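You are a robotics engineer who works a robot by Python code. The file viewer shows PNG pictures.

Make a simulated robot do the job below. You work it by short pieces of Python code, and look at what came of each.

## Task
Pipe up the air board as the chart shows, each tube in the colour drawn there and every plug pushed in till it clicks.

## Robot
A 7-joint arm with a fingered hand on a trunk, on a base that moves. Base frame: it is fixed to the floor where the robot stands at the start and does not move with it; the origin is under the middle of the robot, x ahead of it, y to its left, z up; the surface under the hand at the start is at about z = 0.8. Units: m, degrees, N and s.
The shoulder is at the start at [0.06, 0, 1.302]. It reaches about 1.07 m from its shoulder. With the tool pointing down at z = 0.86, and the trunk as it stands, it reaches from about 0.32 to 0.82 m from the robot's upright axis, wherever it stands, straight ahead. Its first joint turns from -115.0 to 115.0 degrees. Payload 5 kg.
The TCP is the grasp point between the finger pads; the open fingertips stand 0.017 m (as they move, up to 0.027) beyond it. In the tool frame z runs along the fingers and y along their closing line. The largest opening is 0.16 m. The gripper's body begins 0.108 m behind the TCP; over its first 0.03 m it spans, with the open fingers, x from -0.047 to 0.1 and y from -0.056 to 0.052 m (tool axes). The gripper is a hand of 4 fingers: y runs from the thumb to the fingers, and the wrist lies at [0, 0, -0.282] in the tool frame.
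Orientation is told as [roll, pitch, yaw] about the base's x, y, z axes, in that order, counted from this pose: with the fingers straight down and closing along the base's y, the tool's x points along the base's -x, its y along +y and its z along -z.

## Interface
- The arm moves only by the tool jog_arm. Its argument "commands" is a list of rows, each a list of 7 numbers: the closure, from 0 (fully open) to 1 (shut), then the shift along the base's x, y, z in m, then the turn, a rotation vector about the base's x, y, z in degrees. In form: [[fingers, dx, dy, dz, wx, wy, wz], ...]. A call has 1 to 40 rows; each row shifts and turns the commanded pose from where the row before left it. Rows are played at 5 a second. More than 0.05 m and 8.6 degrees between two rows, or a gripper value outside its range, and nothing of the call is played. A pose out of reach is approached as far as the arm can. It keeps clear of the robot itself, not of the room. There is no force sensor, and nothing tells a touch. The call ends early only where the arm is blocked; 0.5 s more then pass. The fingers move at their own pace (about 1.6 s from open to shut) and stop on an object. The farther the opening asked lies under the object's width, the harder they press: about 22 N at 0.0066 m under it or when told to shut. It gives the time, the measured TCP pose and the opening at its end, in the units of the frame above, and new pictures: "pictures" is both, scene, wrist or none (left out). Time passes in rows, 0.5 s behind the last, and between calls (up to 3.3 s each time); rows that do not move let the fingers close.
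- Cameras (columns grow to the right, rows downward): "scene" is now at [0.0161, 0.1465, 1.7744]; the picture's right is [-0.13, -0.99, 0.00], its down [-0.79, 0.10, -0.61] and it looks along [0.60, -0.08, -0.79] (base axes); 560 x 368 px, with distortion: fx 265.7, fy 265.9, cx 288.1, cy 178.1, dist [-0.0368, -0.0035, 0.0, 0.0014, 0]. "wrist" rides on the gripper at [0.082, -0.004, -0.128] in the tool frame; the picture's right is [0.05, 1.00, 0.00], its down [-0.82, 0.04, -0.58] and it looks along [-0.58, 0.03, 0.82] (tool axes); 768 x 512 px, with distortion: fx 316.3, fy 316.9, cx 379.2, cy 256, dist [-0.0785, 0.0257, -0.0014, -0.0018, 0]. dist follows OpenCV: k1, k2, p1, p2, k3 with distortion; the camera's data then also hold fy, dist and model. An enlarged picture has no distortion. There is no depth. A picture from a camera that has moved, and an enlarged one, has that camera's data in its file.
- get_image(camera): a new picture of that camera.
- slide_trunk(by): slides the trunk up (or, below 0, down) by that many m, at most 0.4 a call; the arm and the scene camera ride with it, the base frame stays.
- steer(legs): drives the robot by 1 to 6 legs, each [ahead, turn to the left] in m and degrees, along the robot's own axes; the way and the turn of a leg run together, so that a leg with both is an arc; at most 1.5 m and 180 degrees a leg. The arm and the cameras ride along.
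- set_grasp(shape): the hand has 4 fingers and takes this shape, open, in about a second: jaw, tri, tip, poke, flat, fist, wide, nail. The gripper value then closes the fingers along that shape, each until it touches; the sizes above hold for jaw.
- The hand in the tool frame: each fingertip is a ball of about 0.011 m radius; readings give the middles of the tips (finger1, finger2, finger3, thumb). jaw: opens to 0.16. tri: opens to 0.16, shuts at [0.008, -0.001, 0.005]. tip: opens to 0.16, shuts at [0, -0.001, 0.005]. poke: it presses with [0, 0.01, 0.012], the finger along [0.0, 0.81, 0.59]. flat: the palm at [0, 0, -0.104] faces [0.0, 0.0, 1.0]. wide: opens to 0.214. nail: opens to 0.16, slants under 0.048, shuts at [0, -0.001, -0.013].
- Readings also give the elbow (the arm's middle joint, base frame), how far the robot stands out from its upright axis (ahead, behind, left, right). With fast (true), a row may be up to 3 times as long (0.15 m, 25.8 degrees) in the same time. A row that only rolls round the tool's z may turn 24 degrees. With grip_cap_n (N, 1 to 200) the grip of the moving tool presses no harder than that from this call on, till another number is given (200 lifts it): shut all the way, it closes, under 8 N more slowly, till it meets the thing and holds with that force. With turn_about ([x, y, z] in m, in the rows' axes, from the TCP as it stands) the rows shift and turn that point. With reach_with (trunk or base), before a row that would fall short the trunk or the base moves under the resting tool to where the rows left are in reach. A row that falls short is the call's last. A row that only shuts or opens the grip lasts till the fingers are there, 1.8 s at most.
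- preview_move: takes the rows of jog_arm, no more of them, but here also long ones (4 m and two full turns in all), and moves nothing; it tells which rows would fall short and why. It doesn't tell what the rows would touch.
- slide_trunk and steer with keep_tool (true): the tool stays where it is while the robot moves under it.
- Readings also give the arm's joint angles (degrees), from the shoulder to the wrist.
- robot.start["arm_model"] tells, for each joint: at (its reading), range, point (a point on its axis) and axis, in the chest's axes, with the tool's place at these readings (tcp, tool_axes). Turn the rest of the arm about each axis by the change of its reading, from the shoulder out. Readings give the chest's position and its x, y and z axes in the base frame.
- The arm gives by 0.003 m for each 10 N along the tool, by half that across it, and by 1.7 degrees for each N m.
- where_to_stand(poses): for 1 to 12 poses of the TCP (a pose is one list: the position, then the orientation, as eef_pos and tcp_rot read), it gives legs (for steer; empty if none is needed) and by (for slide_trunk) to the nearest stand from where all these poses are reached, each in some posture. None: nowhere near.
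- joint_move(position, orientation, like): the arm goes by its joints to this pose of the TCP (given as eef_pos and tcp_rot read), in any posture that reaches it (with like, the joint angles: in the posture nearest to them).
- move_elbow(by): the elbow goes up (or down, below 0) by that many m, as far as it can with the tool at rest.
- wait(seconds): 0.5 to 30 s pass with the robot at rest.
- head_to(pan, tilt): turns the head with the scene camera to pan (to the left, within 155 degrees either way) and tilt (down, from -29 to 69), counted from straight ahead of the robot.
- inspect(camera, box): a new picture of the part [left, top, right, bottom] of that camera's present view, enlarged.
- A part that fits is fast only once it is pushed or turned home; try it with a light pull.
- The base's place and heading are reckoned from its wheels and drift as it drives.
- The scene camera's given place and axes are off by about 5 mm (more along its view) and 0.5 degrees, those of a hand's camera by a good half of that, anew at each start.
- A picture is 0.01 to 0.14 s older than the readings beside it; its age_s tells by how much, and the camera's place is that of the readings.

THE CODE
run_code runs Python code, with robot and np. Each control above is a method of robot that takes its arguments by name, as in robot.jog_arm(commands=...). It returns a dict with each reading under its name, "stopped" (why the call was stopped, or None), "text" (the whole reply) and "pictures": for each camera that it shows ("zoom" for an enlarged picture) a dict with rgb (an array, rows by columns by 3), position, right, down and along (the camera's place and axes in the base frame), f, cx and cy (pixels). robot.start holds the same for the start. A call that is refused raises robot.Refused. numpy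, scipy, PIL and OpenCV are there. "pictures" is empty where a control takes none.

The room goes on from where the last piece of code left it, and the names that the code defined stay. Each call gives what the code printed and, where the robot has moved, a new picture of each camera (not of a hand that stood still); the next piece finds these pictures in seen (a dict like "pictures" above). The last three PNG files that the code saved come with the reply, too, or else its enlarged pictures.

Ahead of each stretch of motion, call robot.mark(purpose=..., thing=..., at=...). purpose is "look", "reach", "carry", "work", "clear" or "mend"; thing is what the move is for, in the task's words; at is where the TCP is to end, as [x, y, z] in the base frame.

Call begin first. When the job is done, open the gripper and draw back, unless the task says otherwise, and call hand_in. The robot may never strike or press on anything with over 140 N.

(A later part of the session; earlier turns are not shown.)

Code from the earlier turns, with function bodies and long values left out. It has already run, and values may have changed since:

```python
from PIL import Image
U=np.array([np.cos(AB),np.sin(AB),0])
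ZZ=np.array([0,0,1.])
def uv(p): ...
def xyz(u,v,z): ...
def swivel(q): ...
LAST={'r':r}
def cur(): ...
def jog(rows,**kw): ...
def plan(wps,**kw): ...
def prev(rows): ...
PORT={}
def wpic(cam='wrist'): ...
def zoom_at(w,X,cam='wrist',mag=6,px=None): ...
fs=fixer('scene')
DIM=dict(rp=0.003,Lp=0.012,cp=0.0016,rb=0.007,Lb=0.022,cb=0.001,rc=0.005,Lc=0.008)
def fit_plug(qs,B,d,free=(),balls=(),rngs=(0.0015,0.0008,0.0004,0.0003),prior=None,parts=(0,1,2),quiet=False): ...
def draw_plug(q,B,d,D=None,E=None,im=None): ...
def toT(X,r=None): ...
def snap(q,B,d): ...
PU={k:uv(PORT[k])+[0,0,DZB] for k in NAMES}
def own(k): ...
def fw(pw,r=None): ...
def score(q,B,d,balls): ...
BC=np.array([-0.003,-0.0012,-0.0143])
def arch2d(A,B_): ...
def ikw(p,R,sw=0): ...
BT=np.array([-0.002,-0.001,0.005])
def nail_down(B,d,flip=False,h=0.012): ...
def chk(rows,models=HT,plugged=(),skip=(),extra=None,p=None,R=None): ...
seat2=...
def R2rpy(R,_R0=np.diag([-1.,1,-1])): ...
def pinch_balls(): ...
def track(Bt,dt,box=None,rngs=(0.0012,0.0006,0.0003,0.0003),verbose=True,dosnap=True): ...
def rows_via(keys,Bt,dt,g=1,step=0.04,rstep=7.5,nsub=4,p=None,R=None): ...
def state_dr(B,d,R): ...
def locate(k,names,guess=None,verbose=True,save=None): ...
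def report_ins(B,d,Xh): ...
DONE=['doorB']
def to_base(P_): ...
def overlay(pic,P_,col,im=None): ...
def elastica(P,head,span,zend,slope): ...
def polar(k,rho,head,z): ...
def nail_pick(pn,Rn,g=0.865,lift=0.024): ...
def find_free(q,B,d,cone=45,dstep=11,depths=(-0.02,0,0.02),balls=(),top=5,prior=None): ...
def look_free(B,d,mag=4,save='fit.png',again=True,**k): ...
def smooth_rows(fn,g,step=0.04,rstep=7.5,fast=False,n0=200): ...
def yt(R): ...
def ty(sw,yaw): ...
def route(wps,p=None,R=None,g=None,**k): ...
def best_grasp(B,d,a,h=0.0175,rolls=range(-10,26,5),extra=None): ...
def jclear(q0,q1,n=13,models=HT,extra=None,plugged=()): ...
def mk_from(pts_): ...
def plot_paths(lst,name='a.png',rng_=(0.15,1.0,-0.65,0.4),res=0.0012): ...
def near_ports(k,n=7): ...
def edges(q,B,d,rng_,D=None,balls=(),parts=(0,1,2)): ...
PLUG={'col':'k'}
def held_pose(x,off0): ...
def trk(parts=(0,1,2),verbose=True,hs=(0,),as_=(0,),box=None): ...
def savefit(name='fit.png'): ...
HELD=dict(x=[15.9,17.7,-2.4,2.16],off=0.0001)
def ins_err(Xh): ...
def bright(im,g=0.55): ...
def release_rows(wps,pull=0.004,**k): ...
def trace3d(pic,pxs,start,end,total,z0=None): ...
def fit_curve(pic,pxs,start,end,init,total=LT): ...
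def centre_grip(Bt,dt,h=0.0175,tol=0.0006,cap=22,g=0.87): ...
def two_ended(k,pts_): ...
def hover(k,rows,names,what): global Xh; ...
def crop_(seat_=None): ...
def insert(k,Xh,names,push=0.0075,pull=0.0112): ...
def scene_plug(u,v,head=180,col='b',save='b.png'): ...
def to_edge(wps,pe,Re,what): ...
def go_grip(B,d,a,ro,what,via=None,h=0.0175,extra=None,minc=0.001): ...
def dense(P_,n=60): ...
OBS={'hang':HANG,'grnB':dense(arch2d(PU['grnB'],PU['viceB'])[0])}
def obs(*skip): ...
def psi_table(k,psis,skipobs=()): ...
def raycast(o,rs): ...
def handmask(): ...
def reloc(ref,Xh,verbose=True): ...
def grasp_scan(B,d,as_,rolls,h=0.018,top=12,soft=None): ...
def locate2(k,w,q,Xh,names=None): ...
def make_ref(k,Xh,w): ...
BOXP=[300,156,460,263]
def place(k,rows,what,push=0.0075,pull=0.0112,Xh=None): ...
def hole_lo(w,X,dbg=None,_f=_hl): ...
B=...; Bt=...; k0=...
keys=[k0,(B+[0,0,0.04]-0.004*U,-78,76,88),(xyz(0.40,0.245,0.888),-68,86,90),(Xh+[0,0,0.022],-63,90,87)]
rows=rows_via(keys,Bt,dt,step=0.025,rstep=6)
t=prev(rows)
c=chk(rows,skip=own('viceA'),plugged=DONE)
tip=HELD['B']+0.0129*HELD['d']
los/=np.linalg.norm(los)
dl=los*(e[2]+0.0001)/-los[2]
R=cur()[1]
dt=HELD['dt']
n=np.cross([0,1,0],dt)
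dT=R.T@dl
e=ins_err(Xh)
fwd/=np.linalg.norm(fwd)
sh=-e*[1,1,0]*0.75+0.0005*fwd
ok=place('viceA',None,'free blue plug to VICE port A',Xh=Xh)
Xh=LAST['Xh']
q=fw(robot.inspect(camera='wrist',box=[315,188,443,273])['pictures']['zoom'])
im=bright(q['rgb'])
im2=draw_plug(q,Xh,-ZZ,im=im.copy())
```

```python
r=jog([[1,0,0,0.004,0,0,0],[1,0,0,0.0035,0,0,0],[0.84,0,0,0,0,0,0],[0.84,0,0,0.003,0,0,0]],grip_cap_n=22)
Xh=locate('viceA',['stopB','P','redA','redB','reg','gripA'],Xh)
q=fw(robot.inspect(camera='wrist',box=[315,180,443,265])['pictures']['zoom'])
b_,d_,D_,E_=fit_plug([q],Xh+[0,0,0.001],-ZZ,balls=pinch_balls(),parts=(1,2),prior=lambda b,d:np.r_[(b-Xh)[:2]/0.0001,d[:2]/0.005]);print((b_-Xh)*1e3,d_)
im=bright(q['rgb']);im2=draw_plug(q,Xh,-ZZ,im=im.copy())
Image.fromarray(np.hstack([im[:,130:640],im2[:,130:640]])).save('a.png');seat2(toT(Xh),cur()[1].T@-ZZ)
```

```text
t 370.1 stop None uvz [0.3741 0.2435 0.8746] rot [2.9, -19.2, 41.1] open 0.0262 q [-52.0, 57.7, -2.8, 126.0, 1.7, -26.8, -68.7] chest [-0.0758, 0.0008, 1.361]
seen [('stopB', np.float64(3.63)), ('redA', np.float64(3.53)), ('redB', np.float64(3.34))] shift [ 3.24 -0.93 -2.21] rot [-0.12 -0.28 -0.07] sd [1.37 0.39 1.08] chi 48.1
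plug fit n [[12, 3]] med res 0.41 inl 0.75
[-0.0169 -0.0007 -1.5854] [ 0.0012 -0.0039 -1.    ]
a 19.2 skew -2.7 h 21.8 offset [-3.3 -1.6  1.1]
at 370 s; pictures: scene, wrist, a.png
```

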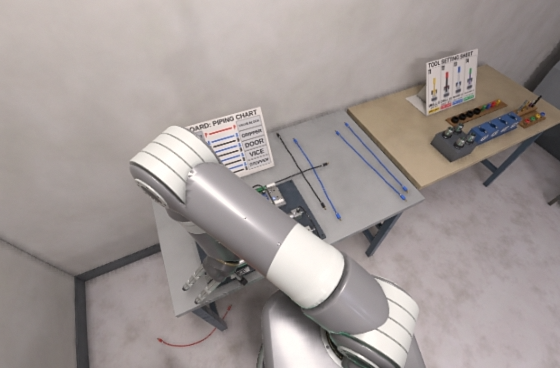

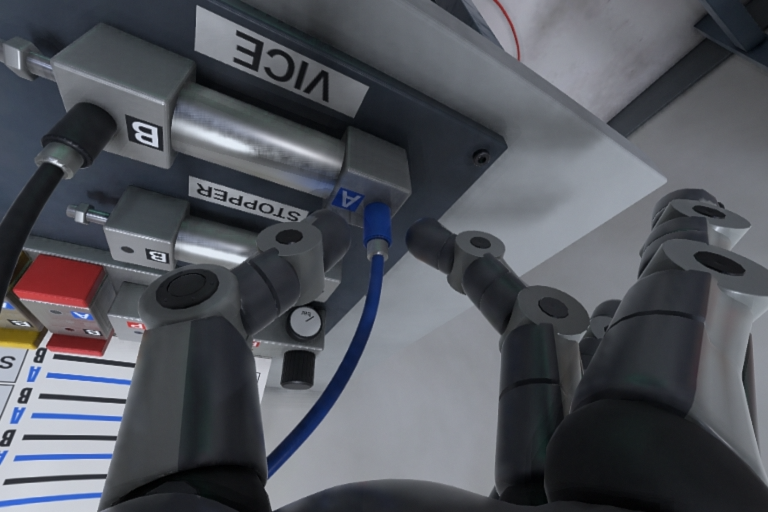

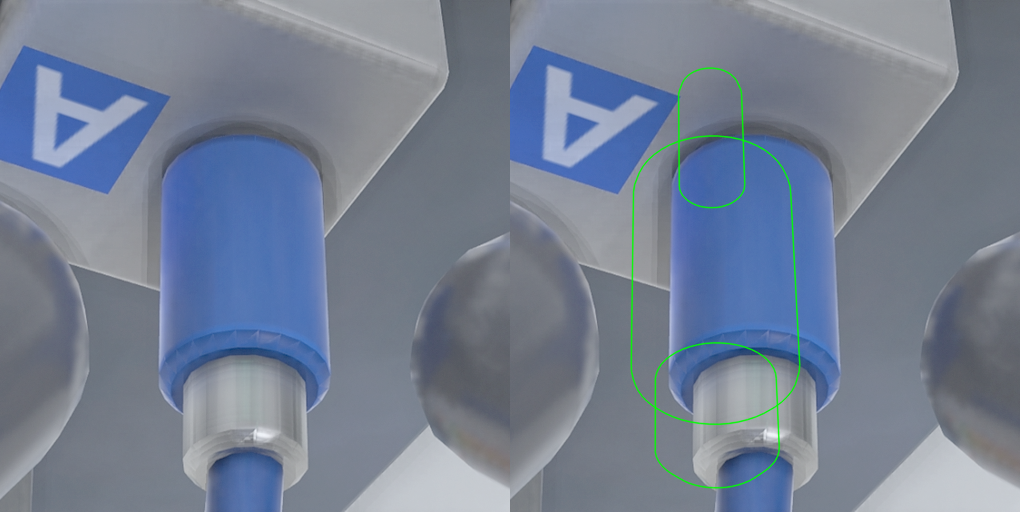

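```python
import inspect as _i
names=['track','fit_plug','place','go_grip','centre_grip','release_rows','look_free','locate','locate2','seat','seat2','held','trk','zoom_at','wpic','jog','cur','route','prev','chk','ins_pose','rows_via','state_dr','pose_dr','best_grasp','grasp_scan','gpose','nail_down','nail_pick','to_edge','scene_plug','see_flat','at_z','polar','psi_table','sim2','mk_from','two_ended','arch_tube','obs','own','clear','setshape','ikw','jmove','jclear','jpath','report_ins','ins_err','make_ref','reloc','savefit','follow','plan','path_rows']
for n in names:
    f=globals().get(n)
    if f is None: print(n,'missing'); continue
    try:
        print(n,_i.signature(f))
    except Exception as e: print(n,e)
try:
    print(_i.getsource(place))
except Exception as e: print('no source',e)
print(DONE, list(OBS.keys()) if isinstance(OBS,dict) else type(OBS))
print(HELD.keys())
print(LAST.keys())
print(cur())
```

```text
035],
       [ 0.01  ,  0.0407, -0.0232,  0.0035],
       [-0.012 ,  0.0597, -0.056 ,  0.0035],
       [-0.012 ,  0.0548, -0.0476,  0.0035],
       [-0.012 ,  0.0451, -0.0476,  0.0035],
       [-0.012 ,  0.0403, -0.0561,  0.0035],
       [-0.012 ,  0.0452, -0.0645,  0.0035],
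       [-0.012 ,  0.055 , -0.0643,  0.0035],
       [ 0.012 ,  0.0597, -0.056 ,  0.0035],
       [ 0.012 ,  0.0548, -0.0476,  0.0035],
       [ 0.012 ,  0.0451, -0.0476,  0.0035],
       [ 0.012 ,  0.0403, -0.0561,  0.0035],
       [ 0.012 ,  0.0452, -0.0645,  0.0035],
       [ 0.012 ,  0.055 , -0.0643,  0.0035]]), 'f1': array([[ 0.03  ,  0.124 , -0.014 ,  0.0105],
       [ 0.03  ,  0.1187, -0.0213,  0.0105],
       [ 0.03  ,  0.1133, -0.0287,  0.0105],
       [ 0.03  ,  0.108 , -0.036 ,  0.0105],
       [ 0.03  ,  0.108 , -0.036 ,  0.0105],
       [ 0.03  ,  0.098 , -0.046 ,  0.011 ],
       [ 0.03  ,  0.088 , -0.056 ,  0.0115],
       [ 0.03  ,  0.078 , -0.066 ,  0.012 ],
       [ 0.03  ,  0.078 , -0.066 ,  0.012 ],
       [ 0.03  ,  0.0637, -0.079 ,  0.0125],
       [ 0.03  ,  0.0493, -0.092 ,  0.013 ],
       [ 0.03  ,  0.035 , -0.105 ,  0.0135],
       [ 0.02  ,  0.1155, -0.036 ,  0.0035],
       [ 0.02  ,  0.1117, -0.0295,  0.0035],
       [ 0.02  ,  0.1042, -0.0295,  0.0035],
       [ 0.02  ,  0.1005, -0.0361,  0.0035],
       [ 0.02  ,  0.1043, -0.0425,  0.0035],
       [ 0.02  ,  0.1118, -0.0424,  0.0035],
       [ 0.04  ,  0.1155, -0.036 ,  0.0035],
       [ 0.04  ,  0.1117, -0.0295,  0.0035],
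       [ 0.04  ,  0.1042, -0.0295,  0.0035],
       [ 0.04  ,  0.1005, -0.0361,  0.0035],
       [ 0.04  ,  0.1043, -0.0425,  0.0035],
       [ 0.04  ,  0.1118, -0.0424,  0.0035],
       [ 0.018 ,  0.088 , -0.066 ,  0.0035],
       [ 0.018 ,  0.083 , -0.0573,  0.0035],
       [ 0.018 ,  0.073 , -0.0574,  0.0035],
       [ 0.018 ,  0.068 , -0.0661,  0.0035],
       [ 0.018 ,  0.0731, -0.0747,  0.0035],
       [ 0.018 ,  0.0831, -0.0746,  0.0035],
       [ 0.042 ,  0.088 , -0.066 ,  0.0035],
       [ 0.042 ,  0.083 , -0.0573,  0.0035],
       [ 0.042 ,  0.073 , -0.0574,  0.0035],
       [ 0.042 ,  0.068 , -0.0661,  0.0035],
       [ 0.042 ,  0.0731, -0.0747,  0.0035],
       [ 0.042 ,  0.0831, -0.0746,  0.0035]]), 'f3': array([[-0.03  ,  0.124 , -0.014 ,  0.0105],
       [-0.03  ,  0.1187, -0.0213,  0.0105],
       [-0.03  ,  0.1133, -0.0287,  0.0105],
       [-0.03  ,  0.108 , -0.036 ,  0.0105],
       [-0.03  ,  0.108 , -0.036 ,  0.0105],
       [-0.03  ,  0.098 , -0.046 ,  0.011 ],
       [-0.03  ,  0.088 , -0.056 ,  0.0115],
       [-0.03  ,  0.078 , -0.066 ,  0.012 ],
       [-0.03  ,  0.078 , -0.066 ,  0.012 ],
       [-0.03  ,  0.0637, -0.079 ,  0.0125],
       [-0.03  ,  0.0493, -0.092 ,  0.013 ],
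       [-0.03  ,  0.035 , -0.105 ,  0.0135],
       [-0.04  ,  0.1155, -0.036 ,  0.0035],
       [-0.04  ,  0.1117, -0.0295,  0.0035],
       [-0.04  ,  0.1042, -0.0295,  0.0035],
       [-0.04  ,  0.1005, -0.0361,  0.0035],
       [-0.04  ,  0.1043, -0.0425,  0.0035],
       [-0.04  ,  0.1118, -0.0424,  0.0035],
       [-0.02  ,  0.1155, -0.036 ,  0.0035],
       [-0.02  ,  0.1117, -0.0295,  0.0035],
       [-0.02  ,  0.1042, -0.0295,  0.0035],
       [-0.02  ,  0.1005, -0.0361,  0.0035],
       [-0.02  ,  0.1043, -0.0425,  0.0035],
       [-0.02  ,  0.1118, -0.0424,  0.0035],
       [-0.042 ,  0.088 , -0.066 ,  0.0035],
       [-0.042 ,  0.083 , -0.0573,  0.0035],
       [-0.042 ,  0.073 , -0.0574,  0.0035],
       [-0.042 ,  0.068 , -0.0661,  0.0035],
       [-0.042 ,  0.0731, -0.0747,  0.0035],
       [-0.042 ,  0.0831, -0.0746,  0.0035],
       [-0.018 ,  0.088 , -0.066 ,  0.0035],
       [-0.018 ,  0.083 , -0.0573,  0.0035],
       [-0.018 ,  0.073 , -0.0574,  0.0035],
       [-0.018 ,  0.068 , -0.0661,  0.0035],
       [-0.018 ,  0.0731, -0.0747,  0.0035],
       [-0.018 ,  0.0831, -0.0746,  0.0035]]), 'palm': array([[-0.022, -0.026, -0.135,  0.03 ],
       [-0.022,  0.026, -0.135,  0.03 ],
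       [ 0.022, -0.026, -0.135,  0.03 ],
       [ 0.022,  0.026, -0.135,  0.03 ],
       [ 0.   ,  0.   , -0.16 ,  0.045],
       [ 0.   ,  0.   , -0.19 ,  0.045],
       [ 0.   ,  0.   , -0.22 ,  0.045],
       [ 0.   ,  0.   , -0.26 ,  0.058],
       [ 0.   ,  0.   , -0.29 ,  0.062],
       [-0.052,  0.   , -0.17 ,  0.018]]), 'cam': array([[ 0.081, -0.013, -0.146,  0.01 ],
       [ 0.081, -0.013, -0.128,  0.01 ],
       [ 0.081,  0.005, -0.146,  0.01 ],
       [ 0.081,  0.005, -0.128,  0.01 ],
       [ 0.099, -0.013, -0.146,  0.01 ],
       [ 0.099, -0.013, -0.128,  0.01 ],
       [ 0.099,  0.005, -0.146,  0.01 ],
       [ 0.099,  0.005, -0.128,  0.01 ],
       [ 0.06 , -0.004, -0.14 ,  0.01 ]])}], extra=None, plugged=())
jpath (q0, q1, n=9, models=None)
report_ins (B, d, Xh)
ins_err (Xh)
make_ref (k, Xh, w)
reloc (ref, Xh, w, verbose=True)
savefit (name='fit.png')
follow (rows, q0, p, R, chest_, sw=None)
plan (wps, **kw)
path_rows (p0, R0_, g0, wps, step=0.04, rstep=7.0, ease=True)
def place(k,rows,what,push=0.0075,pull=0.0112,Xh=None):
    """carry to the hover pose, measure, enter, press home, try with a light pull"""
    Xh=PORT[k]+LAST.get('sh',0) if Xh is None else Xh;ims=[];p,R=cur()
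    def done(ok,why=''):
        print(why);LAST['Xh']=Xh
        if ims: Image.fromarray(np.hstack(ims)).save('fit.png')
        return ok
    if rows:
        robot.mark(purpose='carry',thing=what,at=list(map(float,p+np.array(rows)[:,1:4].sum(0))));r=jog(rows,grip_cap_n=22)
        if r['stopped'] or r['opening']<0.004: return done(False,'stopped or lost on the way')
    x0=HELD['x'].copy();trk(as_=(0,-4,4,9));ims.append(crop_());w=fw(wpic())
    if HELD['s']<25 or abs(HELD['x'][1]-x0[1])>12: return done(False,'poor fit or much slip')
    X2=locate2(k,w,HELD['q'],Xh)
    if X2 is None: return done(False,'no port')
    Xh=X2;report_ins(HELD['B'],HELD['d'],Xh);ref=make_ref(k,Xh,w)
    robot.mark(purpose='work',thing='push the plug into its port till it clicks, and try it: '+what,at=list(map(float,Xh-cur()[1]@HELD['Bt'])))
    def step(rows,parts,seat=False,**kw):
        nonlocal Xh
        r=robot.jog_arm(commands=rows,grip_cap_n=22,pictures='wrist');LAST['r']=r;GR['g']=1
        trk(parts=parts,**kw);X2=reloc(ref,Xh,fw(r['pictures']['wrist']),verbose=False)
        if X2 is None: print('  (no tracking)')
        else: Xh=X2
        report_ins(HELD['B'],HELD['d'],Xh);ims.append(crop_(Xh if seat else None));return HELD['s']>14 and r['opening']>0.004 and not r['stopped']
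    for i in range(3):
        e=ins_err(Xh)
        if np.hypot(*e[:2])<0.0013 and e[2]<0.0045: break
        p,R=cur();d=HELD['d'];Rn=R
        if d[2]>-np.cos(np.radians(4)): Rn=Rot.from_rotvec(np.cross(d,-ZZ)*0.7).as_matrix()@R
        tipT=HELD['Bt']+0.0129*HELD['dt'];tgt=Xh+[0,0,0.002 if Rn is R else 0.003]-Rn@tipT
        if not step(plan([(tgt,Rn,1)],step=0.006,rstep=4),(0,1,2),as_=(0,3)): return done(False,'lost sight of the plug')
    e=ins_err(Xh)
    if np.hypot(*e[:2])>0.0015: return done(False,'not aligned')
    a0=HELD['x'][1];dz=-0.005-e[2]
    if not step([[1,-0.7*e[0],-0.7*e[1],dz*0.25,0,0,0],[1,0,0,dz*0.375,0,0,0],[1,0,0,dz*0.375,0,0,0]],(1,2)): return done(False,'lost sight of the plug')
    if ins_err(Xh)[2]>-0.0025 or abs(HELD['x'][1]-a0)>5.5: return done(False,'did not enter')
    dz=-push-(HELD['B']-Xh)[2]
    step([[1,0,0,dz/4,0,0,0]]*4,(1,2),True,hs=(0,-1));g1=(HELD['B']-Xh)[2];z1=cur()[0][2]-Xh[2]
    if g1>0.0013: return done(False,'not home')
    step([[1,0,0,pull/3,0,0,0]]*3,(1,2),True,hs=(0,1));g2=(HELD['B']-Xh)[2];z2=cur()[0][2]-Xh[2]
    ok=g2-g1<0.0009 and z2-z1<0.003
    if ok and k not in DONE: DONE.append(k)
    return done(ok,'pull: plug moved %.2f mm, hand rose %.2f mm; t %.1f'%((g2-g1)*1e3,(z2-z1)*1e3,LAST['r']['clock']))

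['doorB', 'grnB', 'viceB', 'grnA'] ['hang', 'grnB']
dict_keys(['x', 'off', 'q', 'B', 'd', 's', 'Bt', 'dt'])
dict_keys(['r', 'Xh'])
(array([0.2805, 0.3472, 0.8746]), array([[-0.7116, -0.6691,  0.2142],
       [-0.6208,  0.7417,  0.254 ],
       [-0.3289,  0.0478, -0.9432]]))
at 370 s; pictures: none, as the robot has not moved
```

```python
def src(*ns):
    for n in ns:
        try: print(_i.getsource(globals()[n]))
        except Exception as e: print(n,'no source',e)
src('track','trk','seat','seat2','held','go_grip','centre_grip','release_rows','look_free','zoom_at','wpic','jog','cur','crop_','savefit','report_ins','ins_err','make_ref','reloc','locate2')
```

```text
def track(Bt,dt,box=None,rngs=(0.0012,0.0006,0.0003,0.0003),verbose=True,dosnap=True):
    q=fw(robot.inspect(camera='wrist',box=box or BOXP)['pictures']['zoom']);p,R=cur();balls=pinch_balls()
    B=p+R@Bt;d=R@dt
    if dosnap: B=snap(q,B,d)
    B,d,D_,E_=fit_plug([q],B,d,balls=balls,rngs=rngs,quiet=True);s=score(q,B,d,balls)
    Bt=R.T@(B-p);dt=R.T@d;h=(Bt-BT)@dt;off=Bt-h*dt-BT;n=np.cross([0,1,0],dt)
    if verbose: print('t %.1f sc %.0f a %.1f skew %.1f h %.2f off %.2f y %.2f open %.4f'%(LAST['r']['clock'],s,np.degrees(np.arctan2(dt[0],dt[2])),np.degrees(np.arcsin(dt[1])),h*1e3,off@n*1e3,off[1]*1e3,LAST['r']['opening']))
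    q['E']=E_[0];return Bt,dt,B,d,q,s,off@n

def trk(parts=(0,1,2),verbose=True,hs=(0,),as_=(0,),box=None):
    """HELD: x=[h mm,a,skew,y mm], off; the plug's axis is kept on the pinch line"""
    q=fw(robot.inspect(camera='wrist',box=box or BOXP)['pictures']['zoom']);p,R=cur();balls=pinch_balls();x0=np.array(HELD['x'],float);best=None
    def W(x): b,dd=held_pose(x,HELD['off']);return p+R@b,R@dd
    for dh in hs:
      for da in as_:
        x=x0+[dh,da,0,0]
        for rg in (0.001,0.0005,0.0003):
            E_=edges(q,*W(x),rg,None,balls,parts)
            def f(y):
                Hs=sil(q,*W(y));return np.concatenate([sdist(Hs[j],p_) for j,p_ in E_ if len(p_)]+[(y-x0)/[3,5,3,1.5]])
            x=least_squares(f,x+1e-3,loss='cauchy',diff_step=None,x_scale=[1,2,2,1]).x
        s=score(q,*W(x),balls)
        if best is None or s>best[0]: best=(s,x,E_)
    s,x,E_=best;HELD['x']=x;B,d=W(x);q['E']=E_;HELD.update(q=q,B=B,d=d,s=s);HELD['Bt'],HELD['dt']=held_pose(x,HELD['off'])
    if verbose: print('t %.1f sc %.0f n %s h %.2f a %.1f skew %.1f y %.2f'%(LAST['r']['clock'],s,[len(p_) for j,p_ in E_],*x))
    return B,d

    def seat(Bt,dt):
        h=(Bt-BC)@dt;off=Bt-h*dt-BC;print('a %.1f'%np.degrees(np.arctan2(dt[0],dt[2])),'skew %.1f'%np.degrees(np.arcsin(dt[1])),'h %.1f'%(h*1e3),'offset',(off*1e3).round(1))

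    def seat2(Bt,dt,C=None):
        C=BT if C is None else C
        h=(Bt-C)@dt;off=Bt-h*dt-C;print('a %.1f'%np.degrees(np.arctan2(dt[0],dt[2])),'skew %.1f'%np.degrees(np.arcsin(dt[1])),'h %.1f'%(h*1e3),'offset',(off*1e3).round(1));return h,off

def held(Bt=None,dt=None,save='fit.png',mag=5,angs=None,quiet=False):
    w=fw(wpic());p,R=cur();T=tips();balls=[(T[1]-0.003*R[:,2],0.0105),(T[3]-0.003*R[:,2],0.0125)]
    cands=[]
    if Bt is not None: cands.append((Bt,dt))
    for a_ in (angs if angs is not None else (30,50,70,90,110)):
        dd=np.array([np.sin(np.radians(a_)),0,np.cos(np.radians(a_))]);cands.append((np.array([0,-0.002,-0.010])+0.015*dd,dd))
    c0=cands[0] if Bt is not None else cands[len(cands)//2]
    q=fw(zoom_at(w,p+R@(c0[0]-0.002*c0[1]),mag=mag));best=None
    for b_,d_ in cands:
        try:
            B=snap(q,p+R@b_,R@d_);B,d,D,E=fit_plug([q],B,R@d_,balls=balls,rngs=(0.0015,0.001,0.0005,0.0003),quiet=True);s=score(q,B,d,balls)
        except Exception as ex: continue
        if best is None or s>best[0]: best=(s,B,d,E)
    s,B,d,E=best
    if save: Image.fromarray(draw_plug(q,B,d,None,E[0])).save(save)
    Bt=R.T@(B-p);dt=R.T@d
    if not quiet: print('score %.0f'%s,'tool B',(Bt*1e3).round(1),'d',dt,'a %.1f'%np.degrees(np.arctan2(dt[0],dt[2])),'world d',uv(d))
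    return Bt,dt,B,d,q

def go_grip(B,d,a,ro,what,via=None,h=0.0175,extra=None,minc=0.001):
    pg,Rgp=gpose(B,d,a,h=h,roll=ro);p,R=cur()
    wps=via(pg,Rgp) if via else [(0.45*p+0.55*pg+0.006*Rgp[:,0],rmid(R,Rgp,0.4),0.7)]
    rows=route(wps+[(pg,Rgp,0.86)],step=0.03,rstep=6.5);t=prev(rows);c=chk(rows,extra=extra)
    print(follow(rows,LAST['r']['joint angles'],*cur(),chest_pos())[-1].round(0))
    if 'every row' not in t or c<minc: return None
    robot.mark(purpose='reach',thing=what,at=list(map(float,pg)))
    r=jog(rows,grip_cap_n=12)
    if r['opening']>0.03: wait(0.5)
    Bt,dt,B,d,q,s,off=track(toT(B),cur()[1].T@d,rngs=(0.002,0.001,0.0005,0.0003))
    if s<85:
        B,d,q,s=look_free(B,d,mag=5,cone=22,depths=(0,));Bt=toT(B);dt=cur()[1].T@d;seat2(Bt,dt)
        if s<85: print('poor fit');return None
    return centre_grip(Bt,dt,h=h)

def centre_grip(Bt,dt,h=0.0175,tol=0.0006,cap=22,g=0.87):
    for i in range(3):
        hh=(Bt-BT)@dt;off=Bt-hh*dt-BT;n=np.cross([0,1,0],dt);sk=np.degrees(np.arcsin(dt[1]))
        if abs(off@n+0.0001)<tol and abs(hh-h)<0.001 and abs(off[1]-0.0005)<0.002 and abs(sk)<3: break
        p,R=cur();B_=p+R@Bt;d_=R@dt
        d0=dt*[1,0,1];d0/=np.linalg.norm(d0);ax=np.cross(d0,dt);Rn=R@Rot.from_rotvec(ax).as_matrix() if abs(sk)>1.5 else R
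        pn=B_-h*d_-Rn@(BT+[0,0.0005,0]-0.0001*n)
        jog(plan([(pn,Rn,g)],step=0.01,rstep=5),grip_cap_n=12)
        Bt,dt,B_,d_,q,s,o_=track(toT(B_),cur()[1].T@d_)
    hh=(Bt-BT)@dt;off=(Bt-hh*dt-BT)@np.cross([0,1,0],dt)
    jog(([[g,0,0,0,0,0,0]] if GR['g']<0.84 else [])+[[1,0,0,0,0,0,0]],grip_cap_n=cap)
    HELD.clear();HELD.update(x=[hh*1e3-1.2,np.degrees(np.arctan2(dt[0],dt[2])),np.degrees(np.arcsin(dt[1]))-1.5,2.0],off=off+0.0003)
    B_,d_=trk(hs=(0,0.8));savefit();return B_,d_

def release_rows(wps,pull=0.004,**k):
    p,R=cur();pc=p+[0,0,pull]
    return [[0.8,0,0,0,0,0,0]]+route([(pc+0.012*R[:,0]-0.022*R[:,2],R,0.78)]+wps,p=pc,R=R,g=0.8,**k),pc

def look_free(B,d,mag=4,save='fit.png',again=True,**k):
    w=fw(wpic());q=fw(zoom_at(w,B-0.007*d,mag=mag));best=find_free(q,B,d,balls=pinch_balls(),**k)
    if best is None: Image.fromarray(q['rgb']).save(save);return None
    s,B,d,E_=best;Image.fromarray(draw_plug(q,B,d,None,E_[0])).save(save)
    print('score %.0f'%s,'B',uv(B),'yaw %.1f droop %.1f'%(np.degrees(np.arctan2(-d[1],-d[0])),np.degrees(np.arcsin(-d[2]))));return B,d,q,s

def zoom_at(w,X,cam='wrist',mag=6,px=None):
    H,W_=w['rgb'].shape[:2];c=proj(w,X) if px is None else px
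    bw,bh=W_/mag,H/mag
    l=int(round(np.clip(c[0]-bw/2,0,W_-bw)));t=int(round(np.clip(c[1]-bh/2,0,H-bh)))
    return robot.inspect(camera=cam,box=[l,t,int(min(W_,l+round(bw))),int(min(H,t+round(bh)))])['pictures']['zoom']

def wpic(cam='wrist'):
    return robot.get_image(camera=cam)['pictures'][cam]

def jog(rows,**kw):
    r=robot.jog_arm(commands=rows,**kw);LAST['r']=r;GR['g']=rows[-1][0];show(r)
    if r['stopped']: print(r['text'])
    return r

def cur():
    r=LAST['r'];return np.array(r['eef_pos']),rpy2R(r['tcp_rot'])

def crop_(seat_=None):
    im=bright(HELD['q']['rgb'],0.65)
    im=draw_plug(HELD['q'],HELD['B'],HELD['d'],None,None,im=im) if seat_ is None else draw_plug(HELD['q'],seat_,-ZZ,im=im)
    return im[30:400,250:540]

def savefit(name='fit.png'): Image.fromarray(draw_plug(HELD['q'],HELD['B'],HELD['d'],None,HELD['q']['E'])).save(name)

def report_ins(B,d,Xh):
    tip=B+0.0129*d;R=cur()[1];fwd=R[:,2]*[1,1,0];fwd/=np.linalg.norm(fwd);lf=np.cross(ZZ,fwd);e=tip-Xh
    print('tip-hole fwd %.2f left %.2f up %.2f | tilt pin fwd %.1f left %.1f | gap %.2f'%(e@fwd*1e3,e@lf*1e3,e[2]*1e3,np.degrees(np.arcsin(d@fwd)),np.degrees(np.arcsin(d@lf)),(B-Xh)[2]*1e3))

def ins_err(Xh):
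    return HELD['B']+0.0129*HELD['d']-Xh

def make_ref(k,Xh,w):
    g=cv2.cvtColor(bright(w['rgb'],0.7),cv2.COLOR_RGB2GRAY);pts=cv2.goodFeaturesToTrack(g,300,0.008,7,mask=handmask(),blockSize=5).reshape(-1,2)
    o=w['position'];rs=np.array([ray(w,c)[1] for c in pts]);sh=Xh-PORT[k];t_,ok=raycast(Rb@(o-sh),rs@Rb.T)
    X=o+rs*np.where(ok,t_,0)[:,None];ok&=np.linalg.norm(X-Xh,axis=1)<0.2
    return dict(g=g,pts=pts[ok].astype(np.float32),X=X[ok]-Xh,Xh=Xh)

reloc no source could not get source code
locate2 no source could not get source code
at 370 s; pictures: none, as the robot has not moved
```

```python
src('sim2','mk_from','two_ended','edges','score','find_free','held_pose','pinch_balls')
print(BOXP,BT,BC,DIM,PLUG)
w=fw(wpic());Image.fromarray(bright(w['rgb'],0.7)).save('a.png')
p,R=cur()
res=[]
for dx in (-0.002,0,0.002):
    B0=PORT['viceA']+dx*R[:,0]*[1,1,0]
    q=fw(robot.inspect(camera='wrist',box=BOXP)['pictures']['zoom']);balls=pinch_balls()
    B,d,D_,E_=fit_plug([q],snap(q,B0,-ZZ),-ZZ,balls=balls,rngs=(0.002,0.001,0.0005,0.0003),quiet=True)
    s=score(q,B,d,balls);print('%.0f'%s,uv(B),uv(d),(uv(B)-PU['viceA'])*1e3);seat2(toT(B),R.T@d)
    res.append((s,B,d,E_))
s,B,d,E_=max(res,key=lambda x:x[0])
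Image.fromarray(draw_plug(q,B,d,None,E_[0],im=bright(q['rgb'],0.65))).save('fit.png')
```

```text
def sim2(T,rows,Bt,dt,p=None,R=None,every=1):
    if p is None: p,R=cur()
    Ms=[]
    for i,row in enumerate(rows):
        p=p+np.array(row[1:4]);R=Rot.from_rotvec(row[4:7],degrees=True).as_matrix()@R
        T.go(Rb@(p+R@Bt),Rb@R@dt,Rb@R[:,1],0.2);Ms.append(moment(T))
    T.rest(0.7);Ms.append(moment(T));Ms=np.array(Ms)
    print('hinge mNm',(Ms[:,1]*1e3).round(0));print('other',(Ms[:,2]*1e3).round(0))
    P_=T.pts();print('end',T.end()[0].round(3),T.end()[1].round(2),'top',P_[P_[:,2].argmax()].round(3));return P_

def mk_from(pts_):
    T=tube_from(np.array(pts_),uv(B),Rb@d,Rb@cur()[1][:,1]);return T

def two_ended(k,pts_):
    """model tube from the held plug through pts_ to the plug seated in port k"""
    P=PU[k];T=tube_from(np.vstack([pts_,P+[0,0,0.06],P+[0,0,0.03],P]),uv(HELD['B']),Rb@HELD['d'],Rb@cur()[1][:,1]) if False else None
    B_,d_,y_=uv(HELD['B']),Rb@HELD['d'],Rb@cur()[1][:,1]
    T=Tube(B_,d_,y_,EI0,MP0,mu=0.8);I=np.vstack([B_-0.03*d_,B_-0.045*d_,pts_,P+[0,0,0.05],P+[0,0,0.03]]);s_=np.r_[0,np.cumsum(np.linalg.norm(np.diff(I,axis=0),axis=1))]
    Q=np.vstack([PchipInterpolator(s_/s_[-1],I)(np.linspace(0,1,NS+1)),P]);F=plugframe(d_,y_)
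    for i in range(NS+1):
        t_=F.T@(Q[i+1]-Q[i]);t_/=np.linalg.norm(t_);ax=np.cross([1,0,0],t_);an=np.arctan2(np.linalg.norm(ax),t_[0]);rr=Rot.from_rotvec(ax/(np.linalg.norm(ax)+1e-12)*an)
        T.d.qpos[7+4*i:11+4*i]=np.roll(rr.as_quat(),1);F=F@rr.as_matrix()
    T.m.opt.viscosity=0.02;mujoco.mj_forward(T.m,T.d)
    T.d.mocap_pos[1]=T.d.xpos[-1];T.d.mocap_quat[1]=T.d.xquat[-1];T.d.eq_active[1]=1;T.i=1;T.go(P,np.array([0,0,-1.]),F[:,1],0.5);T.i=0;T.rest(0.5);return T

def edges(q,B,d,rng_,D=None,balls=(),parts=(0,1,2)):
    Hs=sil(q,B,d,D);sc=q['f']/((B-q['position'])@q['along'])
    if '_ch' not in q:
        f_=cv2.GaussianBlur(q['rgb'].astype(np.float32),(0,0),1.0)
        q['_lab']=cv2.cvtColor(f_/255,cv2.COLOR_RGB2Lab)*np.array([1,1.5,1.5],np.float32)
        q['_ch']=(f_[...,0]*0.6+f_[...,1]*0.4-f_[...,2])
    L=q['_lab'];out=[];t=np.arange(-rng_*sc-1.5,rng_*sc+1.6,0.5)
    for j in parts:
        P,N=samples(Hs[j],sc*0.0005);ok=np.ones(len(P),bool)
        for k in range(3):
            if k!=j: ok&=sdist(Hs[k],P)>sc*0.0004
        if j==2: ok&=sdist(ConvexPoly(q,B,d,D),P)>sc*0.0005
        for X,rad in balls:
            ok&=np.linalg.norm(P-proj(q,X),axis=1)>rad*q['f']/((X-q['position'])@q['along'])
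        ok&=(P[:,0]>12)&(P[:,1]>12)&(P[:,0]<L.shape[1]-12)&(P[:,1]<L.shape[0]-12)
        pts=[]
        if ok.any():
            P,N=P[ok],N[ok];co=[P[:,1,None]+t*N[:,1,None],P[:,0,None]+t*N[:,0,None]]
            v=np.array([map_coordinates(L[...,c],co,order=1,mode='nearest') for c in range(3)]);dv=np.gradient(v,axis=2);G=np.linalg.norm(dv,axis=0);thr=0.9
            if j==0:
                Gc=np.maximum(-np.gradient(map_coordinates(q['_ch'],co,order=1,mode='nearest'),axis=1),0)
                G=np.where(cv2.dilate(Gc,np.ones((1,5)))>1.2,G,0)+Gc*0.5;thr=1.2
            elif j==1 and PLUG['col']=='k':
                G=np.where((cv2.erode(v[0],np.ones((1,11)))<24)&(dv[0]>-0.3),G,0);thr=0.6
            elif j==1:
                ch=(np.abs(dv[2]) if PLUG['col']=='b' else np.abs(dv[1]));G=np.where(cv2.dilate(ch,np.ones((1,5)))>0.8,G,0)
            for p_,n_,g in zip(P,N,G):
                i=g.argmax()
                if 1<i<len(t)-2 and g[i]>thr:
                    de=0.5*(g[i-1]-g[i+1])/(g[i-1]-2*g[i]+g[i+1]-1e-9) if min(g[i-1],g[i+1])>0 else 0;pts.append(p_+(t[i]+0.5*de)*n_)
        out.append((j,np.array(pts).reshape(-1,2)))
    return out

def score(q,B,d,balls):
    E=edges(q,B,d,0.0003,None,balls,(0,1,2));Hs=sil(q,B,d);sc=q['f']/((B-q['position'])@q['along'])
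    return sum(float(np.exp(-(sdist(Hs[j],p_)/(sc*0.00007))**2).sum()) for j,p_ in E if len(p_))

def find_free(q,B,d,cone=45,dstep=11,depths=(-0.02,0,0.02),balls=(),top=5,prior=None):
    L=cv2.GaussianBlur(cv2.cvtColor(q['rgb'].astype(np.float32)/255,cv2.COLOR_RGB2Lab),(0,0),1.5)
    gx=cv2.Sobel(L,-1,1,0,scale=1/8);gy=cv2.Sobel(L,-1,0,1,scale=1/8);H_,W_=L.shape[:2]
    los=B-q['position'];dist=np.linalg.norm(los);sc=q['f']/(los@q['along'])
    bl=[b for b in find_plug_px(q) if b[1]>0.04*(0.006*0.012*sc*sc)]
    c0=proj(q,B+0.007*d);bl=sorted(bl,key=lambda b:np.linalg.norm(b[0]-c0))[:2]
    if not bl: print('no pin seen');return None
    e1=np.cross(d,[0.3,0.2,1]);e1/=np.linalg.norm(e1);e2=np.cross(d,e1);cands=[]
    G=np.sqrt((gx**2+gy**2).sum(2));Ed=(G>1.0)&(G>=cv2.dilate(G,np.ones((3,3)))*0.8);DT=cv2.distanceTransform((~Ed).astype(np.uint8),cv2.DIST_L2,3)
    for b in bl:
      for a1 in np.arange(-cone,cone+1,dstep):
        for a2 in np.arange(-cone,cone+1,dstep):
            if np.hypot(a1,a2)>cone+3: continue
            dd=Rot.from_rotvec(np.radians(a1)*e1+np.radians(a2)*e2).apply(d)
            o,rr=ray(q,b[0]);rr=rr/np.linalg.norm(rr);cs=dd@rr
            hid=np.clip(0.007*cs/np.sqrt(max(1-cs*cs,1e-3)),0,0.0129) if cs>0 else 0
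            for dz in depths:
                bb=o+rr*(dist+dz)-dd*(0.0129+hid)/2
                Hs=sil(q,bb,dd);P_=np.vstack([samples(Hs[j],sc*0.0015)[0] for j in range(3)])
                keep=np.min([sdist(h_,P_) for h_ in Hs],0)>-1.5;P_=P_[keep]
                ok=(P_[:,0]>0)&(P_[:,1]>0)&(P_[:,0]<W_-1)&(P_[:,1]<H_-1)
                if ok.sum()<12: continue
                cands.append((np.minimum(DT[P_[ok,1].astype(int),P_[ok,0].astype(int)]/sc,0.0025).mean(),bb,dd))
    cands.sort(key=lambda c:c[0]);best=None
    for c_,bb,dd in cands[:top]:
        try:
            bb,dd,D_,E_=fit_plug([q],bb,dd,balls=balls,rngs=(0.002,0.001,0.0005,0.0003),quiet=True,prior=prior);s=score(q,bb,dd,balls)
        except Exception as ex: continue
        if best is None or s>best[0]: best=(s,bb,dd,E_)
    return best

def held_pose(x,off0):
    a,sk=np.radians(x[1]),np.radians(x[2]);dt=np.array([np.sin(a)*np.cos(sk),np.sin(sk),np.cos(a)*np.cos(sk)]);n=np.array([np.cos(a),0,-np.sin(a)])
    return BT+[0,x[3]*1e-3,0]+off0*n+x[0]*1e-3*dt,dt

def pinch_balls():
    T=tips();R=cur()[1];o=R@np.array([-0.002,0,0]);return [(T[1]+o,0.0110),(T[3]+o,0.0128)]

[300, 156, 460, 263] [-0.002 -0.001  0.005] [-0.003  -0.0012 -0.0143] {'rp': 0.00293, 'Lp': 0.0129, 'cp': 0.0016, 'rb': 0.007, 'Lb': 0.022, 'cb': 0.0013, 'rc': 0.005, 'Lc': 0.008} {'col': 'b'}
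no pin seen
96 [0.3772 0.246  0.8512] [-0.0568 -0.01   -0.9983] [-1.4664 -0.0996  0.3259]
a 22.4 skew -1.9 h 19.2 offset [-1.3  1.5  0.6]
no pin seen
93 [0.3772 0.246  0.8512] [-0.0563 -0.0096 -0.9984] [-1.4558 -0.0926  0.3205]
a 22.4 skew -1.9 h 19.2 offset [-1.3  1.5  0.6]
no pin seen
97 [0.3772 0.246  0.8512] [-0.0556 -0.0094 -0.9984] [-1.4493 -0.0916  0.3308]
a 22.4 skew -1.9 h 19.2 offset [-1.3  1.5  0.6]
at 370 s; pictures: a.png, fit.png
```

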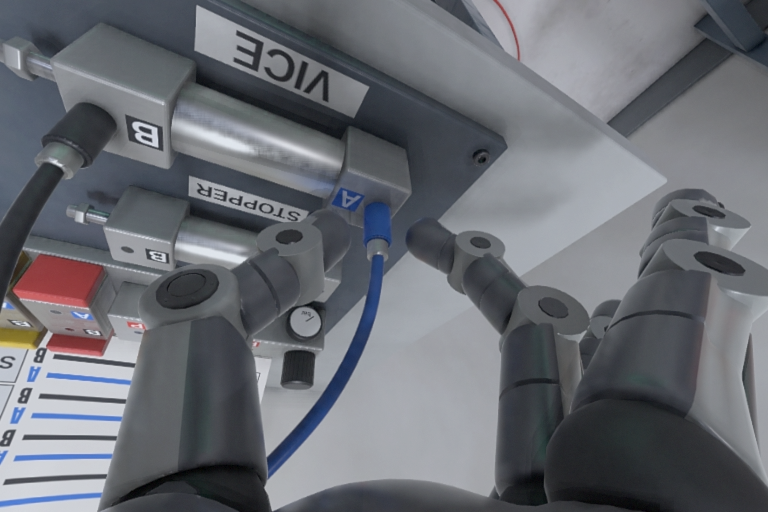

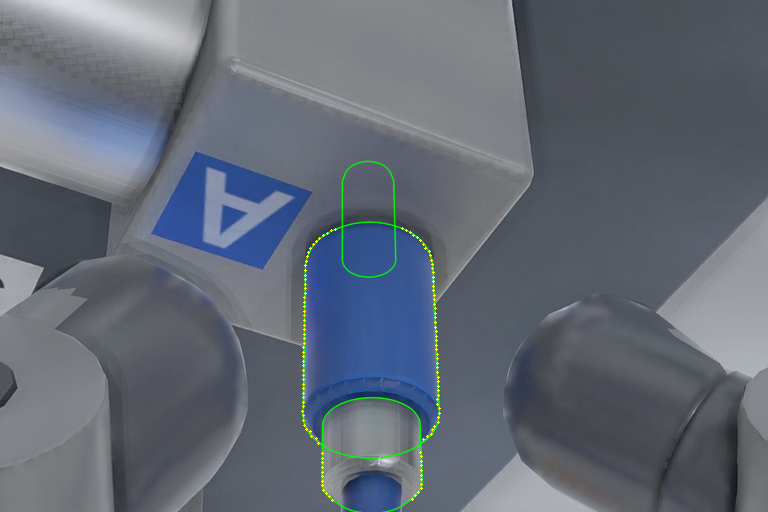

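```python
B2,d2,D_,E_=fit_plug([q],B,-ZZ,balls=balls,rngs=(0.001,0.0005,0.0003),parts=(1,2),prior=lambda b,d:np.array([d[0]*2000,d[1]*2000]),quiet=False)
print('%.0f'%score(q,B2,d2,balls),uv(B2),uv(d2),(uv(B2)-PU['viceA'])*1e3);seat2(toT(B2),R.T@d2)
B3,d3,D_,E3=fit_plug([q],B,d,balls=balls,rngs=(0.001,0.0005,0.0003),parts=(1,2),quiet=False)
print('%.0f'%score(q,B3,d3,balls),uv(B3),uv(d3),(uv(B3)-PU['viceA'])*1e3);seat2(toT(B3),R.T@d3)
Image.fromarray(draw_plug(q,B2,d2,None,E_[0],im=bright(q['rgb'],0.65))).save('fit.png')
# second view: head camera
ws=fs(wpic('scene'));qs=fs(zoom_at(ws,PORT['viceA']+[0,0,0.01],cam='scene',mag=6));Image.fromarray(bright(qs['rgb'],0.8)).save('b.png')
print(LAST['r']['fingertips'],LAST['r']['opening'])
```

```text
plug fit n [[104, 24]] med res 0.19 inl 0.95
97 [0.3772 0.246  0.8513] [-0.0517 -0.0074 -0.9986] [-1.46   -0.0979  0.3821]
a 22.1 skew -1.9 h 19.2 offset [-1.2  1.5  0.5]
plug fit n [[104, 24]] med res 0.20 inl 0.95
97 [0.3772 0.246  0.8512] [-0.0556 -0.0093 -0.9984] [-1.4482 -0.0905  0.3297]
a 22.4 skew -1.9 h 19.2 offset [-1.3  1.5  0.6]
[[0.0298, 0.124, -0.0144], [0.0001, 0.0232, 0.0066], [-0.03, 0.1239, -0.0141], [-0.0002, -0.0244, 0.004]] 0.0262
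at 370 s; pictures: fit.png, b.png
```

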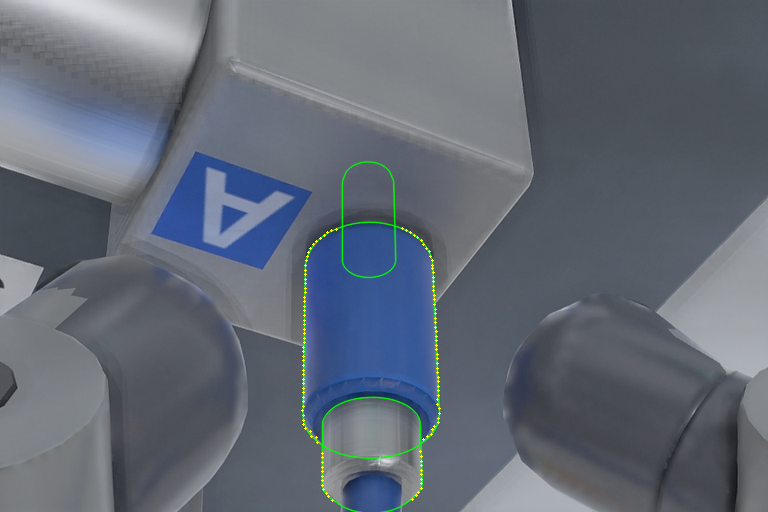

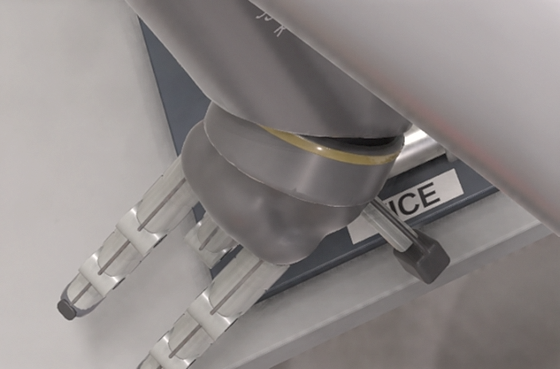

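```python
PLUG['col']='b'
robot.mark(purpose='work',thing='press the blue plug home in VICE A and try it with a light pull',at=list(map(float,cur()[0])))
Bt,dt=toT(B3),cur()[1].T@d3
p,R=cur();n=np.cross([0,1,0],dt);pn=B3-0.018*d3-R@(BT+[0,0.0005,0]-0.0001*n);print((pn-p)*1e3)
jog(plan([(pn,R,0.86)],step=0.01),grip_cap_n=12)
Bt,dt,B_,d_,q,s,o_=track(toT(B3),cur()[1].T@d3,dosnap=False)
print(uv(B_),uv(d_))
Image.fromarray(draw_plug(q,B_,d_,None,q['E'],im=bright(q['rgb'],0.65))).save('fit.png')
```

```text
[ 0.2578  1.566  -1.3099]
t 370.7 stop None uvz [0.375  0.2452 0.8729] rot [2.9, -19.2, 40.9] open 0.0225 q [-52.2, 57.9, -2.8, 125.6, 1.8, -26.6, -68.7] chest [-0.0759, 0.0006, 1.361]
t 370.7 sc 100 a 22.3 skew -1.9 h 18.67 off -0.28 y 0.57 open 0.0225
[0.3776 0.2464 0.8502] [-0.0554 -0.0088 -0.9984]
at 371 s; pictures: scene, wrist, fit.png
```

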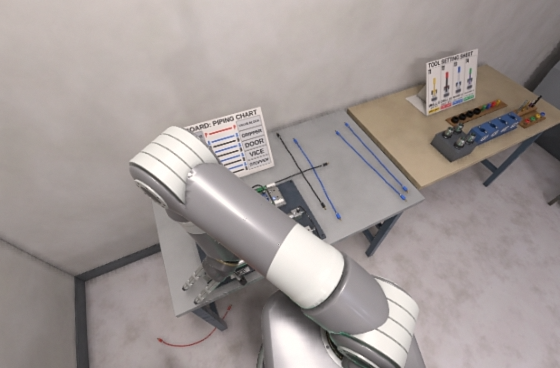

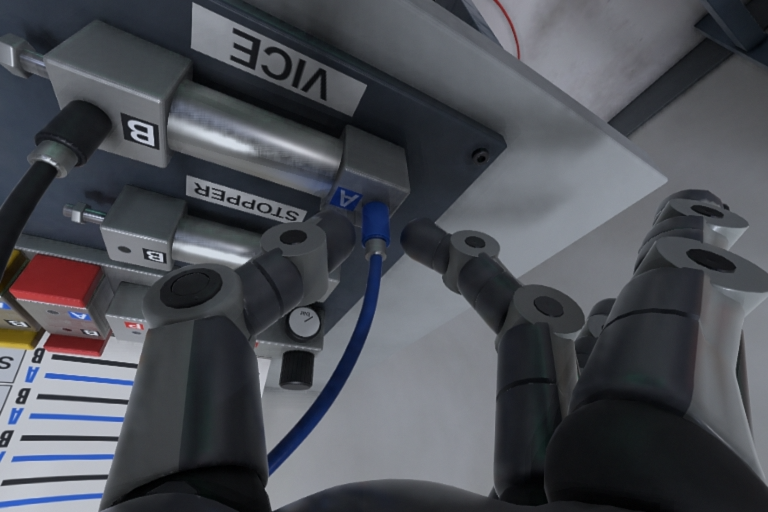

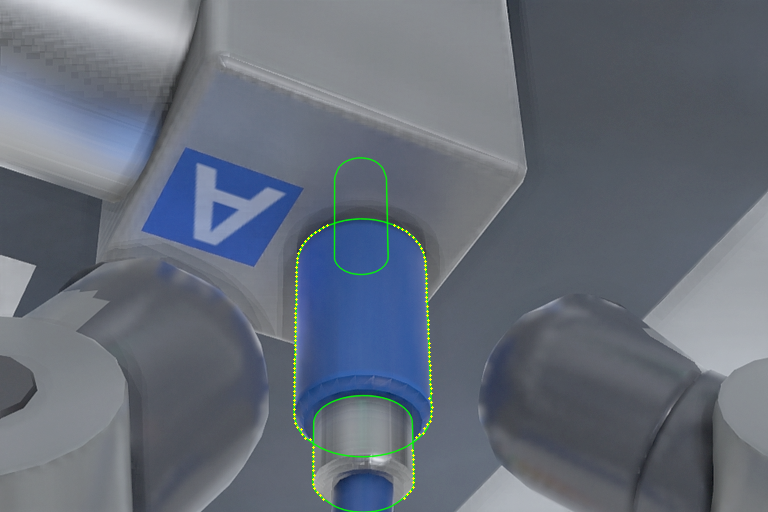

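```python
hh=(Bt-BT)@dt;off=(Bt-hh*dt-BT)@np.cross([0,1,0],dt)
jog([[1,0,0,0,0,0,0]],grip_cap_n=22)
HELD.clear();HELD.update(x=[hh*1e3-1.2,np.degrees(np.arctan2(dt[0],dt[2])),np.degrees(np.arcsin(dt[1]))-1.5,2.0],off=off+0.0003)
ims=[];zs=[]
def snap_():
    trk(parts=(1,2),hs=(0,0.8,-0.8));ims.append(bright(HELD['q']['rgb'],0.65)[60:460,130:520]);zs.append((cur()[0][2],HELD['B'][2]));print(uv(HELD['B']),'tcp z %.4f'%cur()[0][2])
snap_()
jog([[1,0,0,-0.007/4,0,0,0]]*4,grip_cap_n=22);snap_()
jog([[1,0,0,0.011/3,0,0,0]]*3,grip_cap_n=22);snap_()
Image.fromarray(np.hstack(ims)).save('fit.png')
```

```text
t 372.9 stop None uvz [0.3766 0.2449 0.8719] rot [2.9, -19.2, 40.9] open 0.01 q [-52.3, 58.0, -2.8, 125.6, 1.9, -26.7, -68.7] chest [-0.0756, 0.0007, 1.361]
t 372.9 sc 52 n [45, 16] h 18.07 a 22.0 skew -2.3 y 0.92
[0.3789 0.2462 0.8498] tcp z 0.8719
t 373.9 stop None uvz [0.3759 0.2448 0.87  ] rot [2.9, -19.4, 41.0] open 0.0109 q [-52.4, 58.4, -2.9, 125.4, 2.0, -27.2, -68.6] chest [-0.0768, 0.0, 1.3614]
t 373.9 sc 46 n [44, 14] h 17.15 a 22.8 skew -2.9 y 1.30
[0.378  0.2463 0.8488] tcp z 0.8700
t 374.9 stop None uvz [0.3749 0.2445 0.8735] rot [3.0, -19.1, 41.0] open 0.0104 q [-52.2, 57.6, -2.8, 125.7, 1.6, -26.4, -68.6] chest [-0.0762, 0.0012, 1.3607]
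t 374.9 sc 51 n [46, 17] h 18.31 a 21.6 skew -2.9 y 1.11
[0.3773 0.2459 0.8512] tcp z 0.8735
at 375 s; pictures: scene, wrist, fit.png
```

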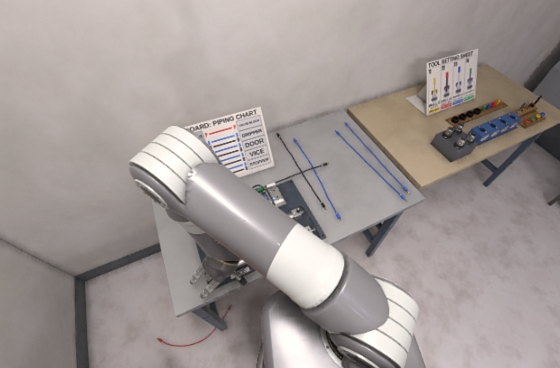

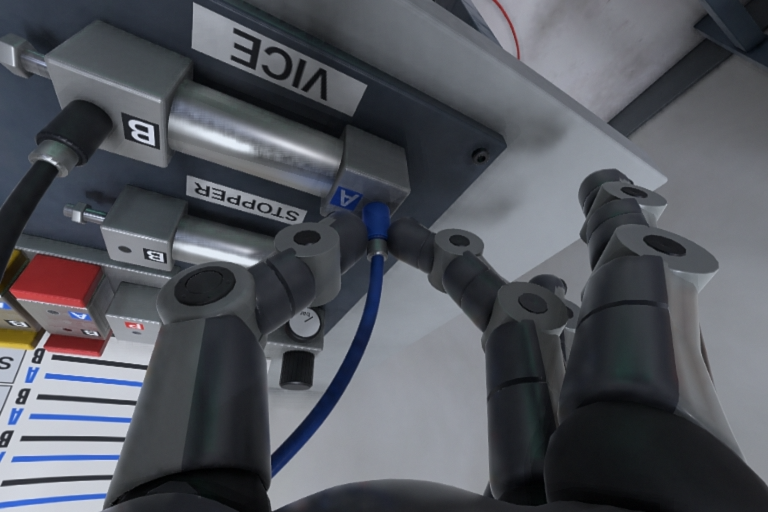

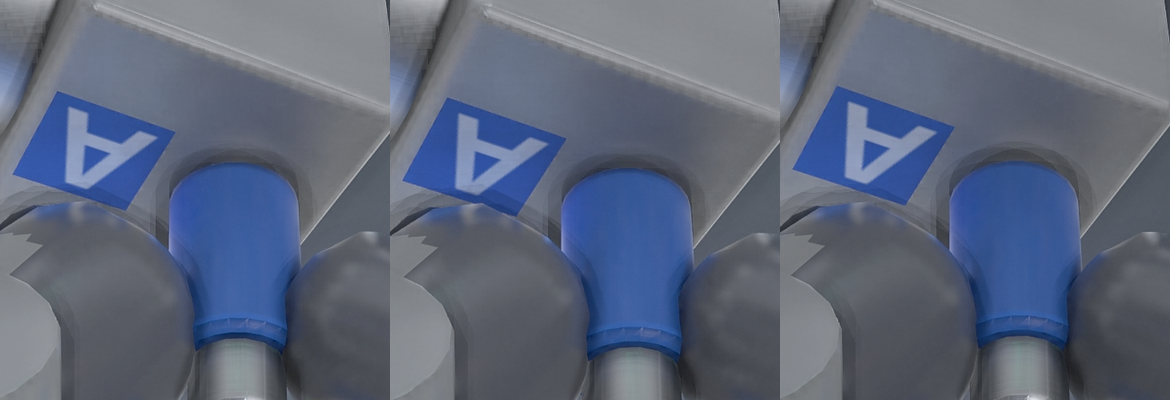

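```python
DONE.append('viceA')
OBS['grnA']=dense(arch2d(PU['grnA'],PU['viceA'])[0])
print({k:(v.shape,v[v[:,2].argmax()].round(3)) for k,v in OBS.items()})
Bk,dk=scene_plug(0.686,-0.39,head=-90,col='k')
ws=fs(wpic('scene'));qs=fs(robot.inspect(camera='scene',box=[240,100,440,232])['pictures']['zoom']);Image.fromarray(bright(qs['rgb'],0.9)).save('a.png')
pn,Rn=nail_down(Bk,dk);print(uv(pn),R2rpy(Rn))
for fl in (False,True):
    pn,Rn=nail_down(Bk,dk,fl)
    for sw in (-30,0,30):
        print(fl,sw,ikw(pn,Rn,sw))
print(LAST['r']['joint angles'],swivel)
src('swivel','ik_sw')
```

```text
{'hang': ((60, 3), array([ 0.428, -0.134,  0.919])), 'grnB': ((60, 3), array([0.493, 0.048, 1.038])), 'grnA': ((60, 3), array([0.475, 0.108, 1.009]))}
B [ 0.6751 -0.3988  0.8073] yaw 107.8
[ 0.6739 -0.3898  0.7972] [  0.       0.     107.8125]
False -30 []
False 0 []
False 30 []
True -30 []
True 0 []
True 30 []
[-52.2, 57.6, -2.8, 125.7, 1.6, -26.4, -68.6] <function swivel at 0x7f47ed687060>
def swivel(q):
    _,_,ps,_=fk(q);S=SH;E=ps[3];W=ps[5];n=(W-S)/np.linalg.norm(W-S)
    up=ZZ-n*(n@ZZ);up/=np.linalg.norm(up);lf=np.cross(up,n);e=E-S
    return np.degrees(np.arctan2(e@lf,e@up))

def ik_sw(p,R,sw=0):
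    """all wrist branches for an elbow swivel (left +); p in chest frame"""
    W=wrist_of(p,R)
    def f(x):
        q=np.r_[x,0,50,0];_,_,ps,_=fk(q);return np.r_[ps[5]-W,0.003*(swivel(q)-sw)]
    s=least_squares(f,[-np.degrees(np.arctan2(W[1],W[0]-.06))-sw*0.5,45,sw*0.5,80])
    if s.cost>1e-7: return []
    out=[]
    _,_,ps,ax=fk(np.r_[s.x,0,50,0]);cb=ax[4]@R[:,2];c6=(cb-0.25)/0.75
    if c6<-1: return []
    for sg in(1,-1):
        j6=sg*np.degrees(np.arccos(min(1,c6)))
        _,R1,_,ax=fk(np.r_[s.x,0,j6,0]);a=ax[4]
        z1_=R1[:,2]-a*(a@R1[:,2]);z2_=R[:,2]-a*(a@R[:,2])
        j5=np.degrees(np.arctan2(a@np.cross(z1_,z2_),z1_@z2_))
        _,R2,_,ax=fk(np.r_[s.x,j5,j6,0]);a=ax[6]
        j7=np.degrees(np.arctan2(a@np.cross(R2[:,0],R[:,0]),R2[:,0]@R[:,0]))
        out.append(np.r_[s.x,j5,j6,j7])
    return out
at 375 s; pictures: b.png, a.png
```

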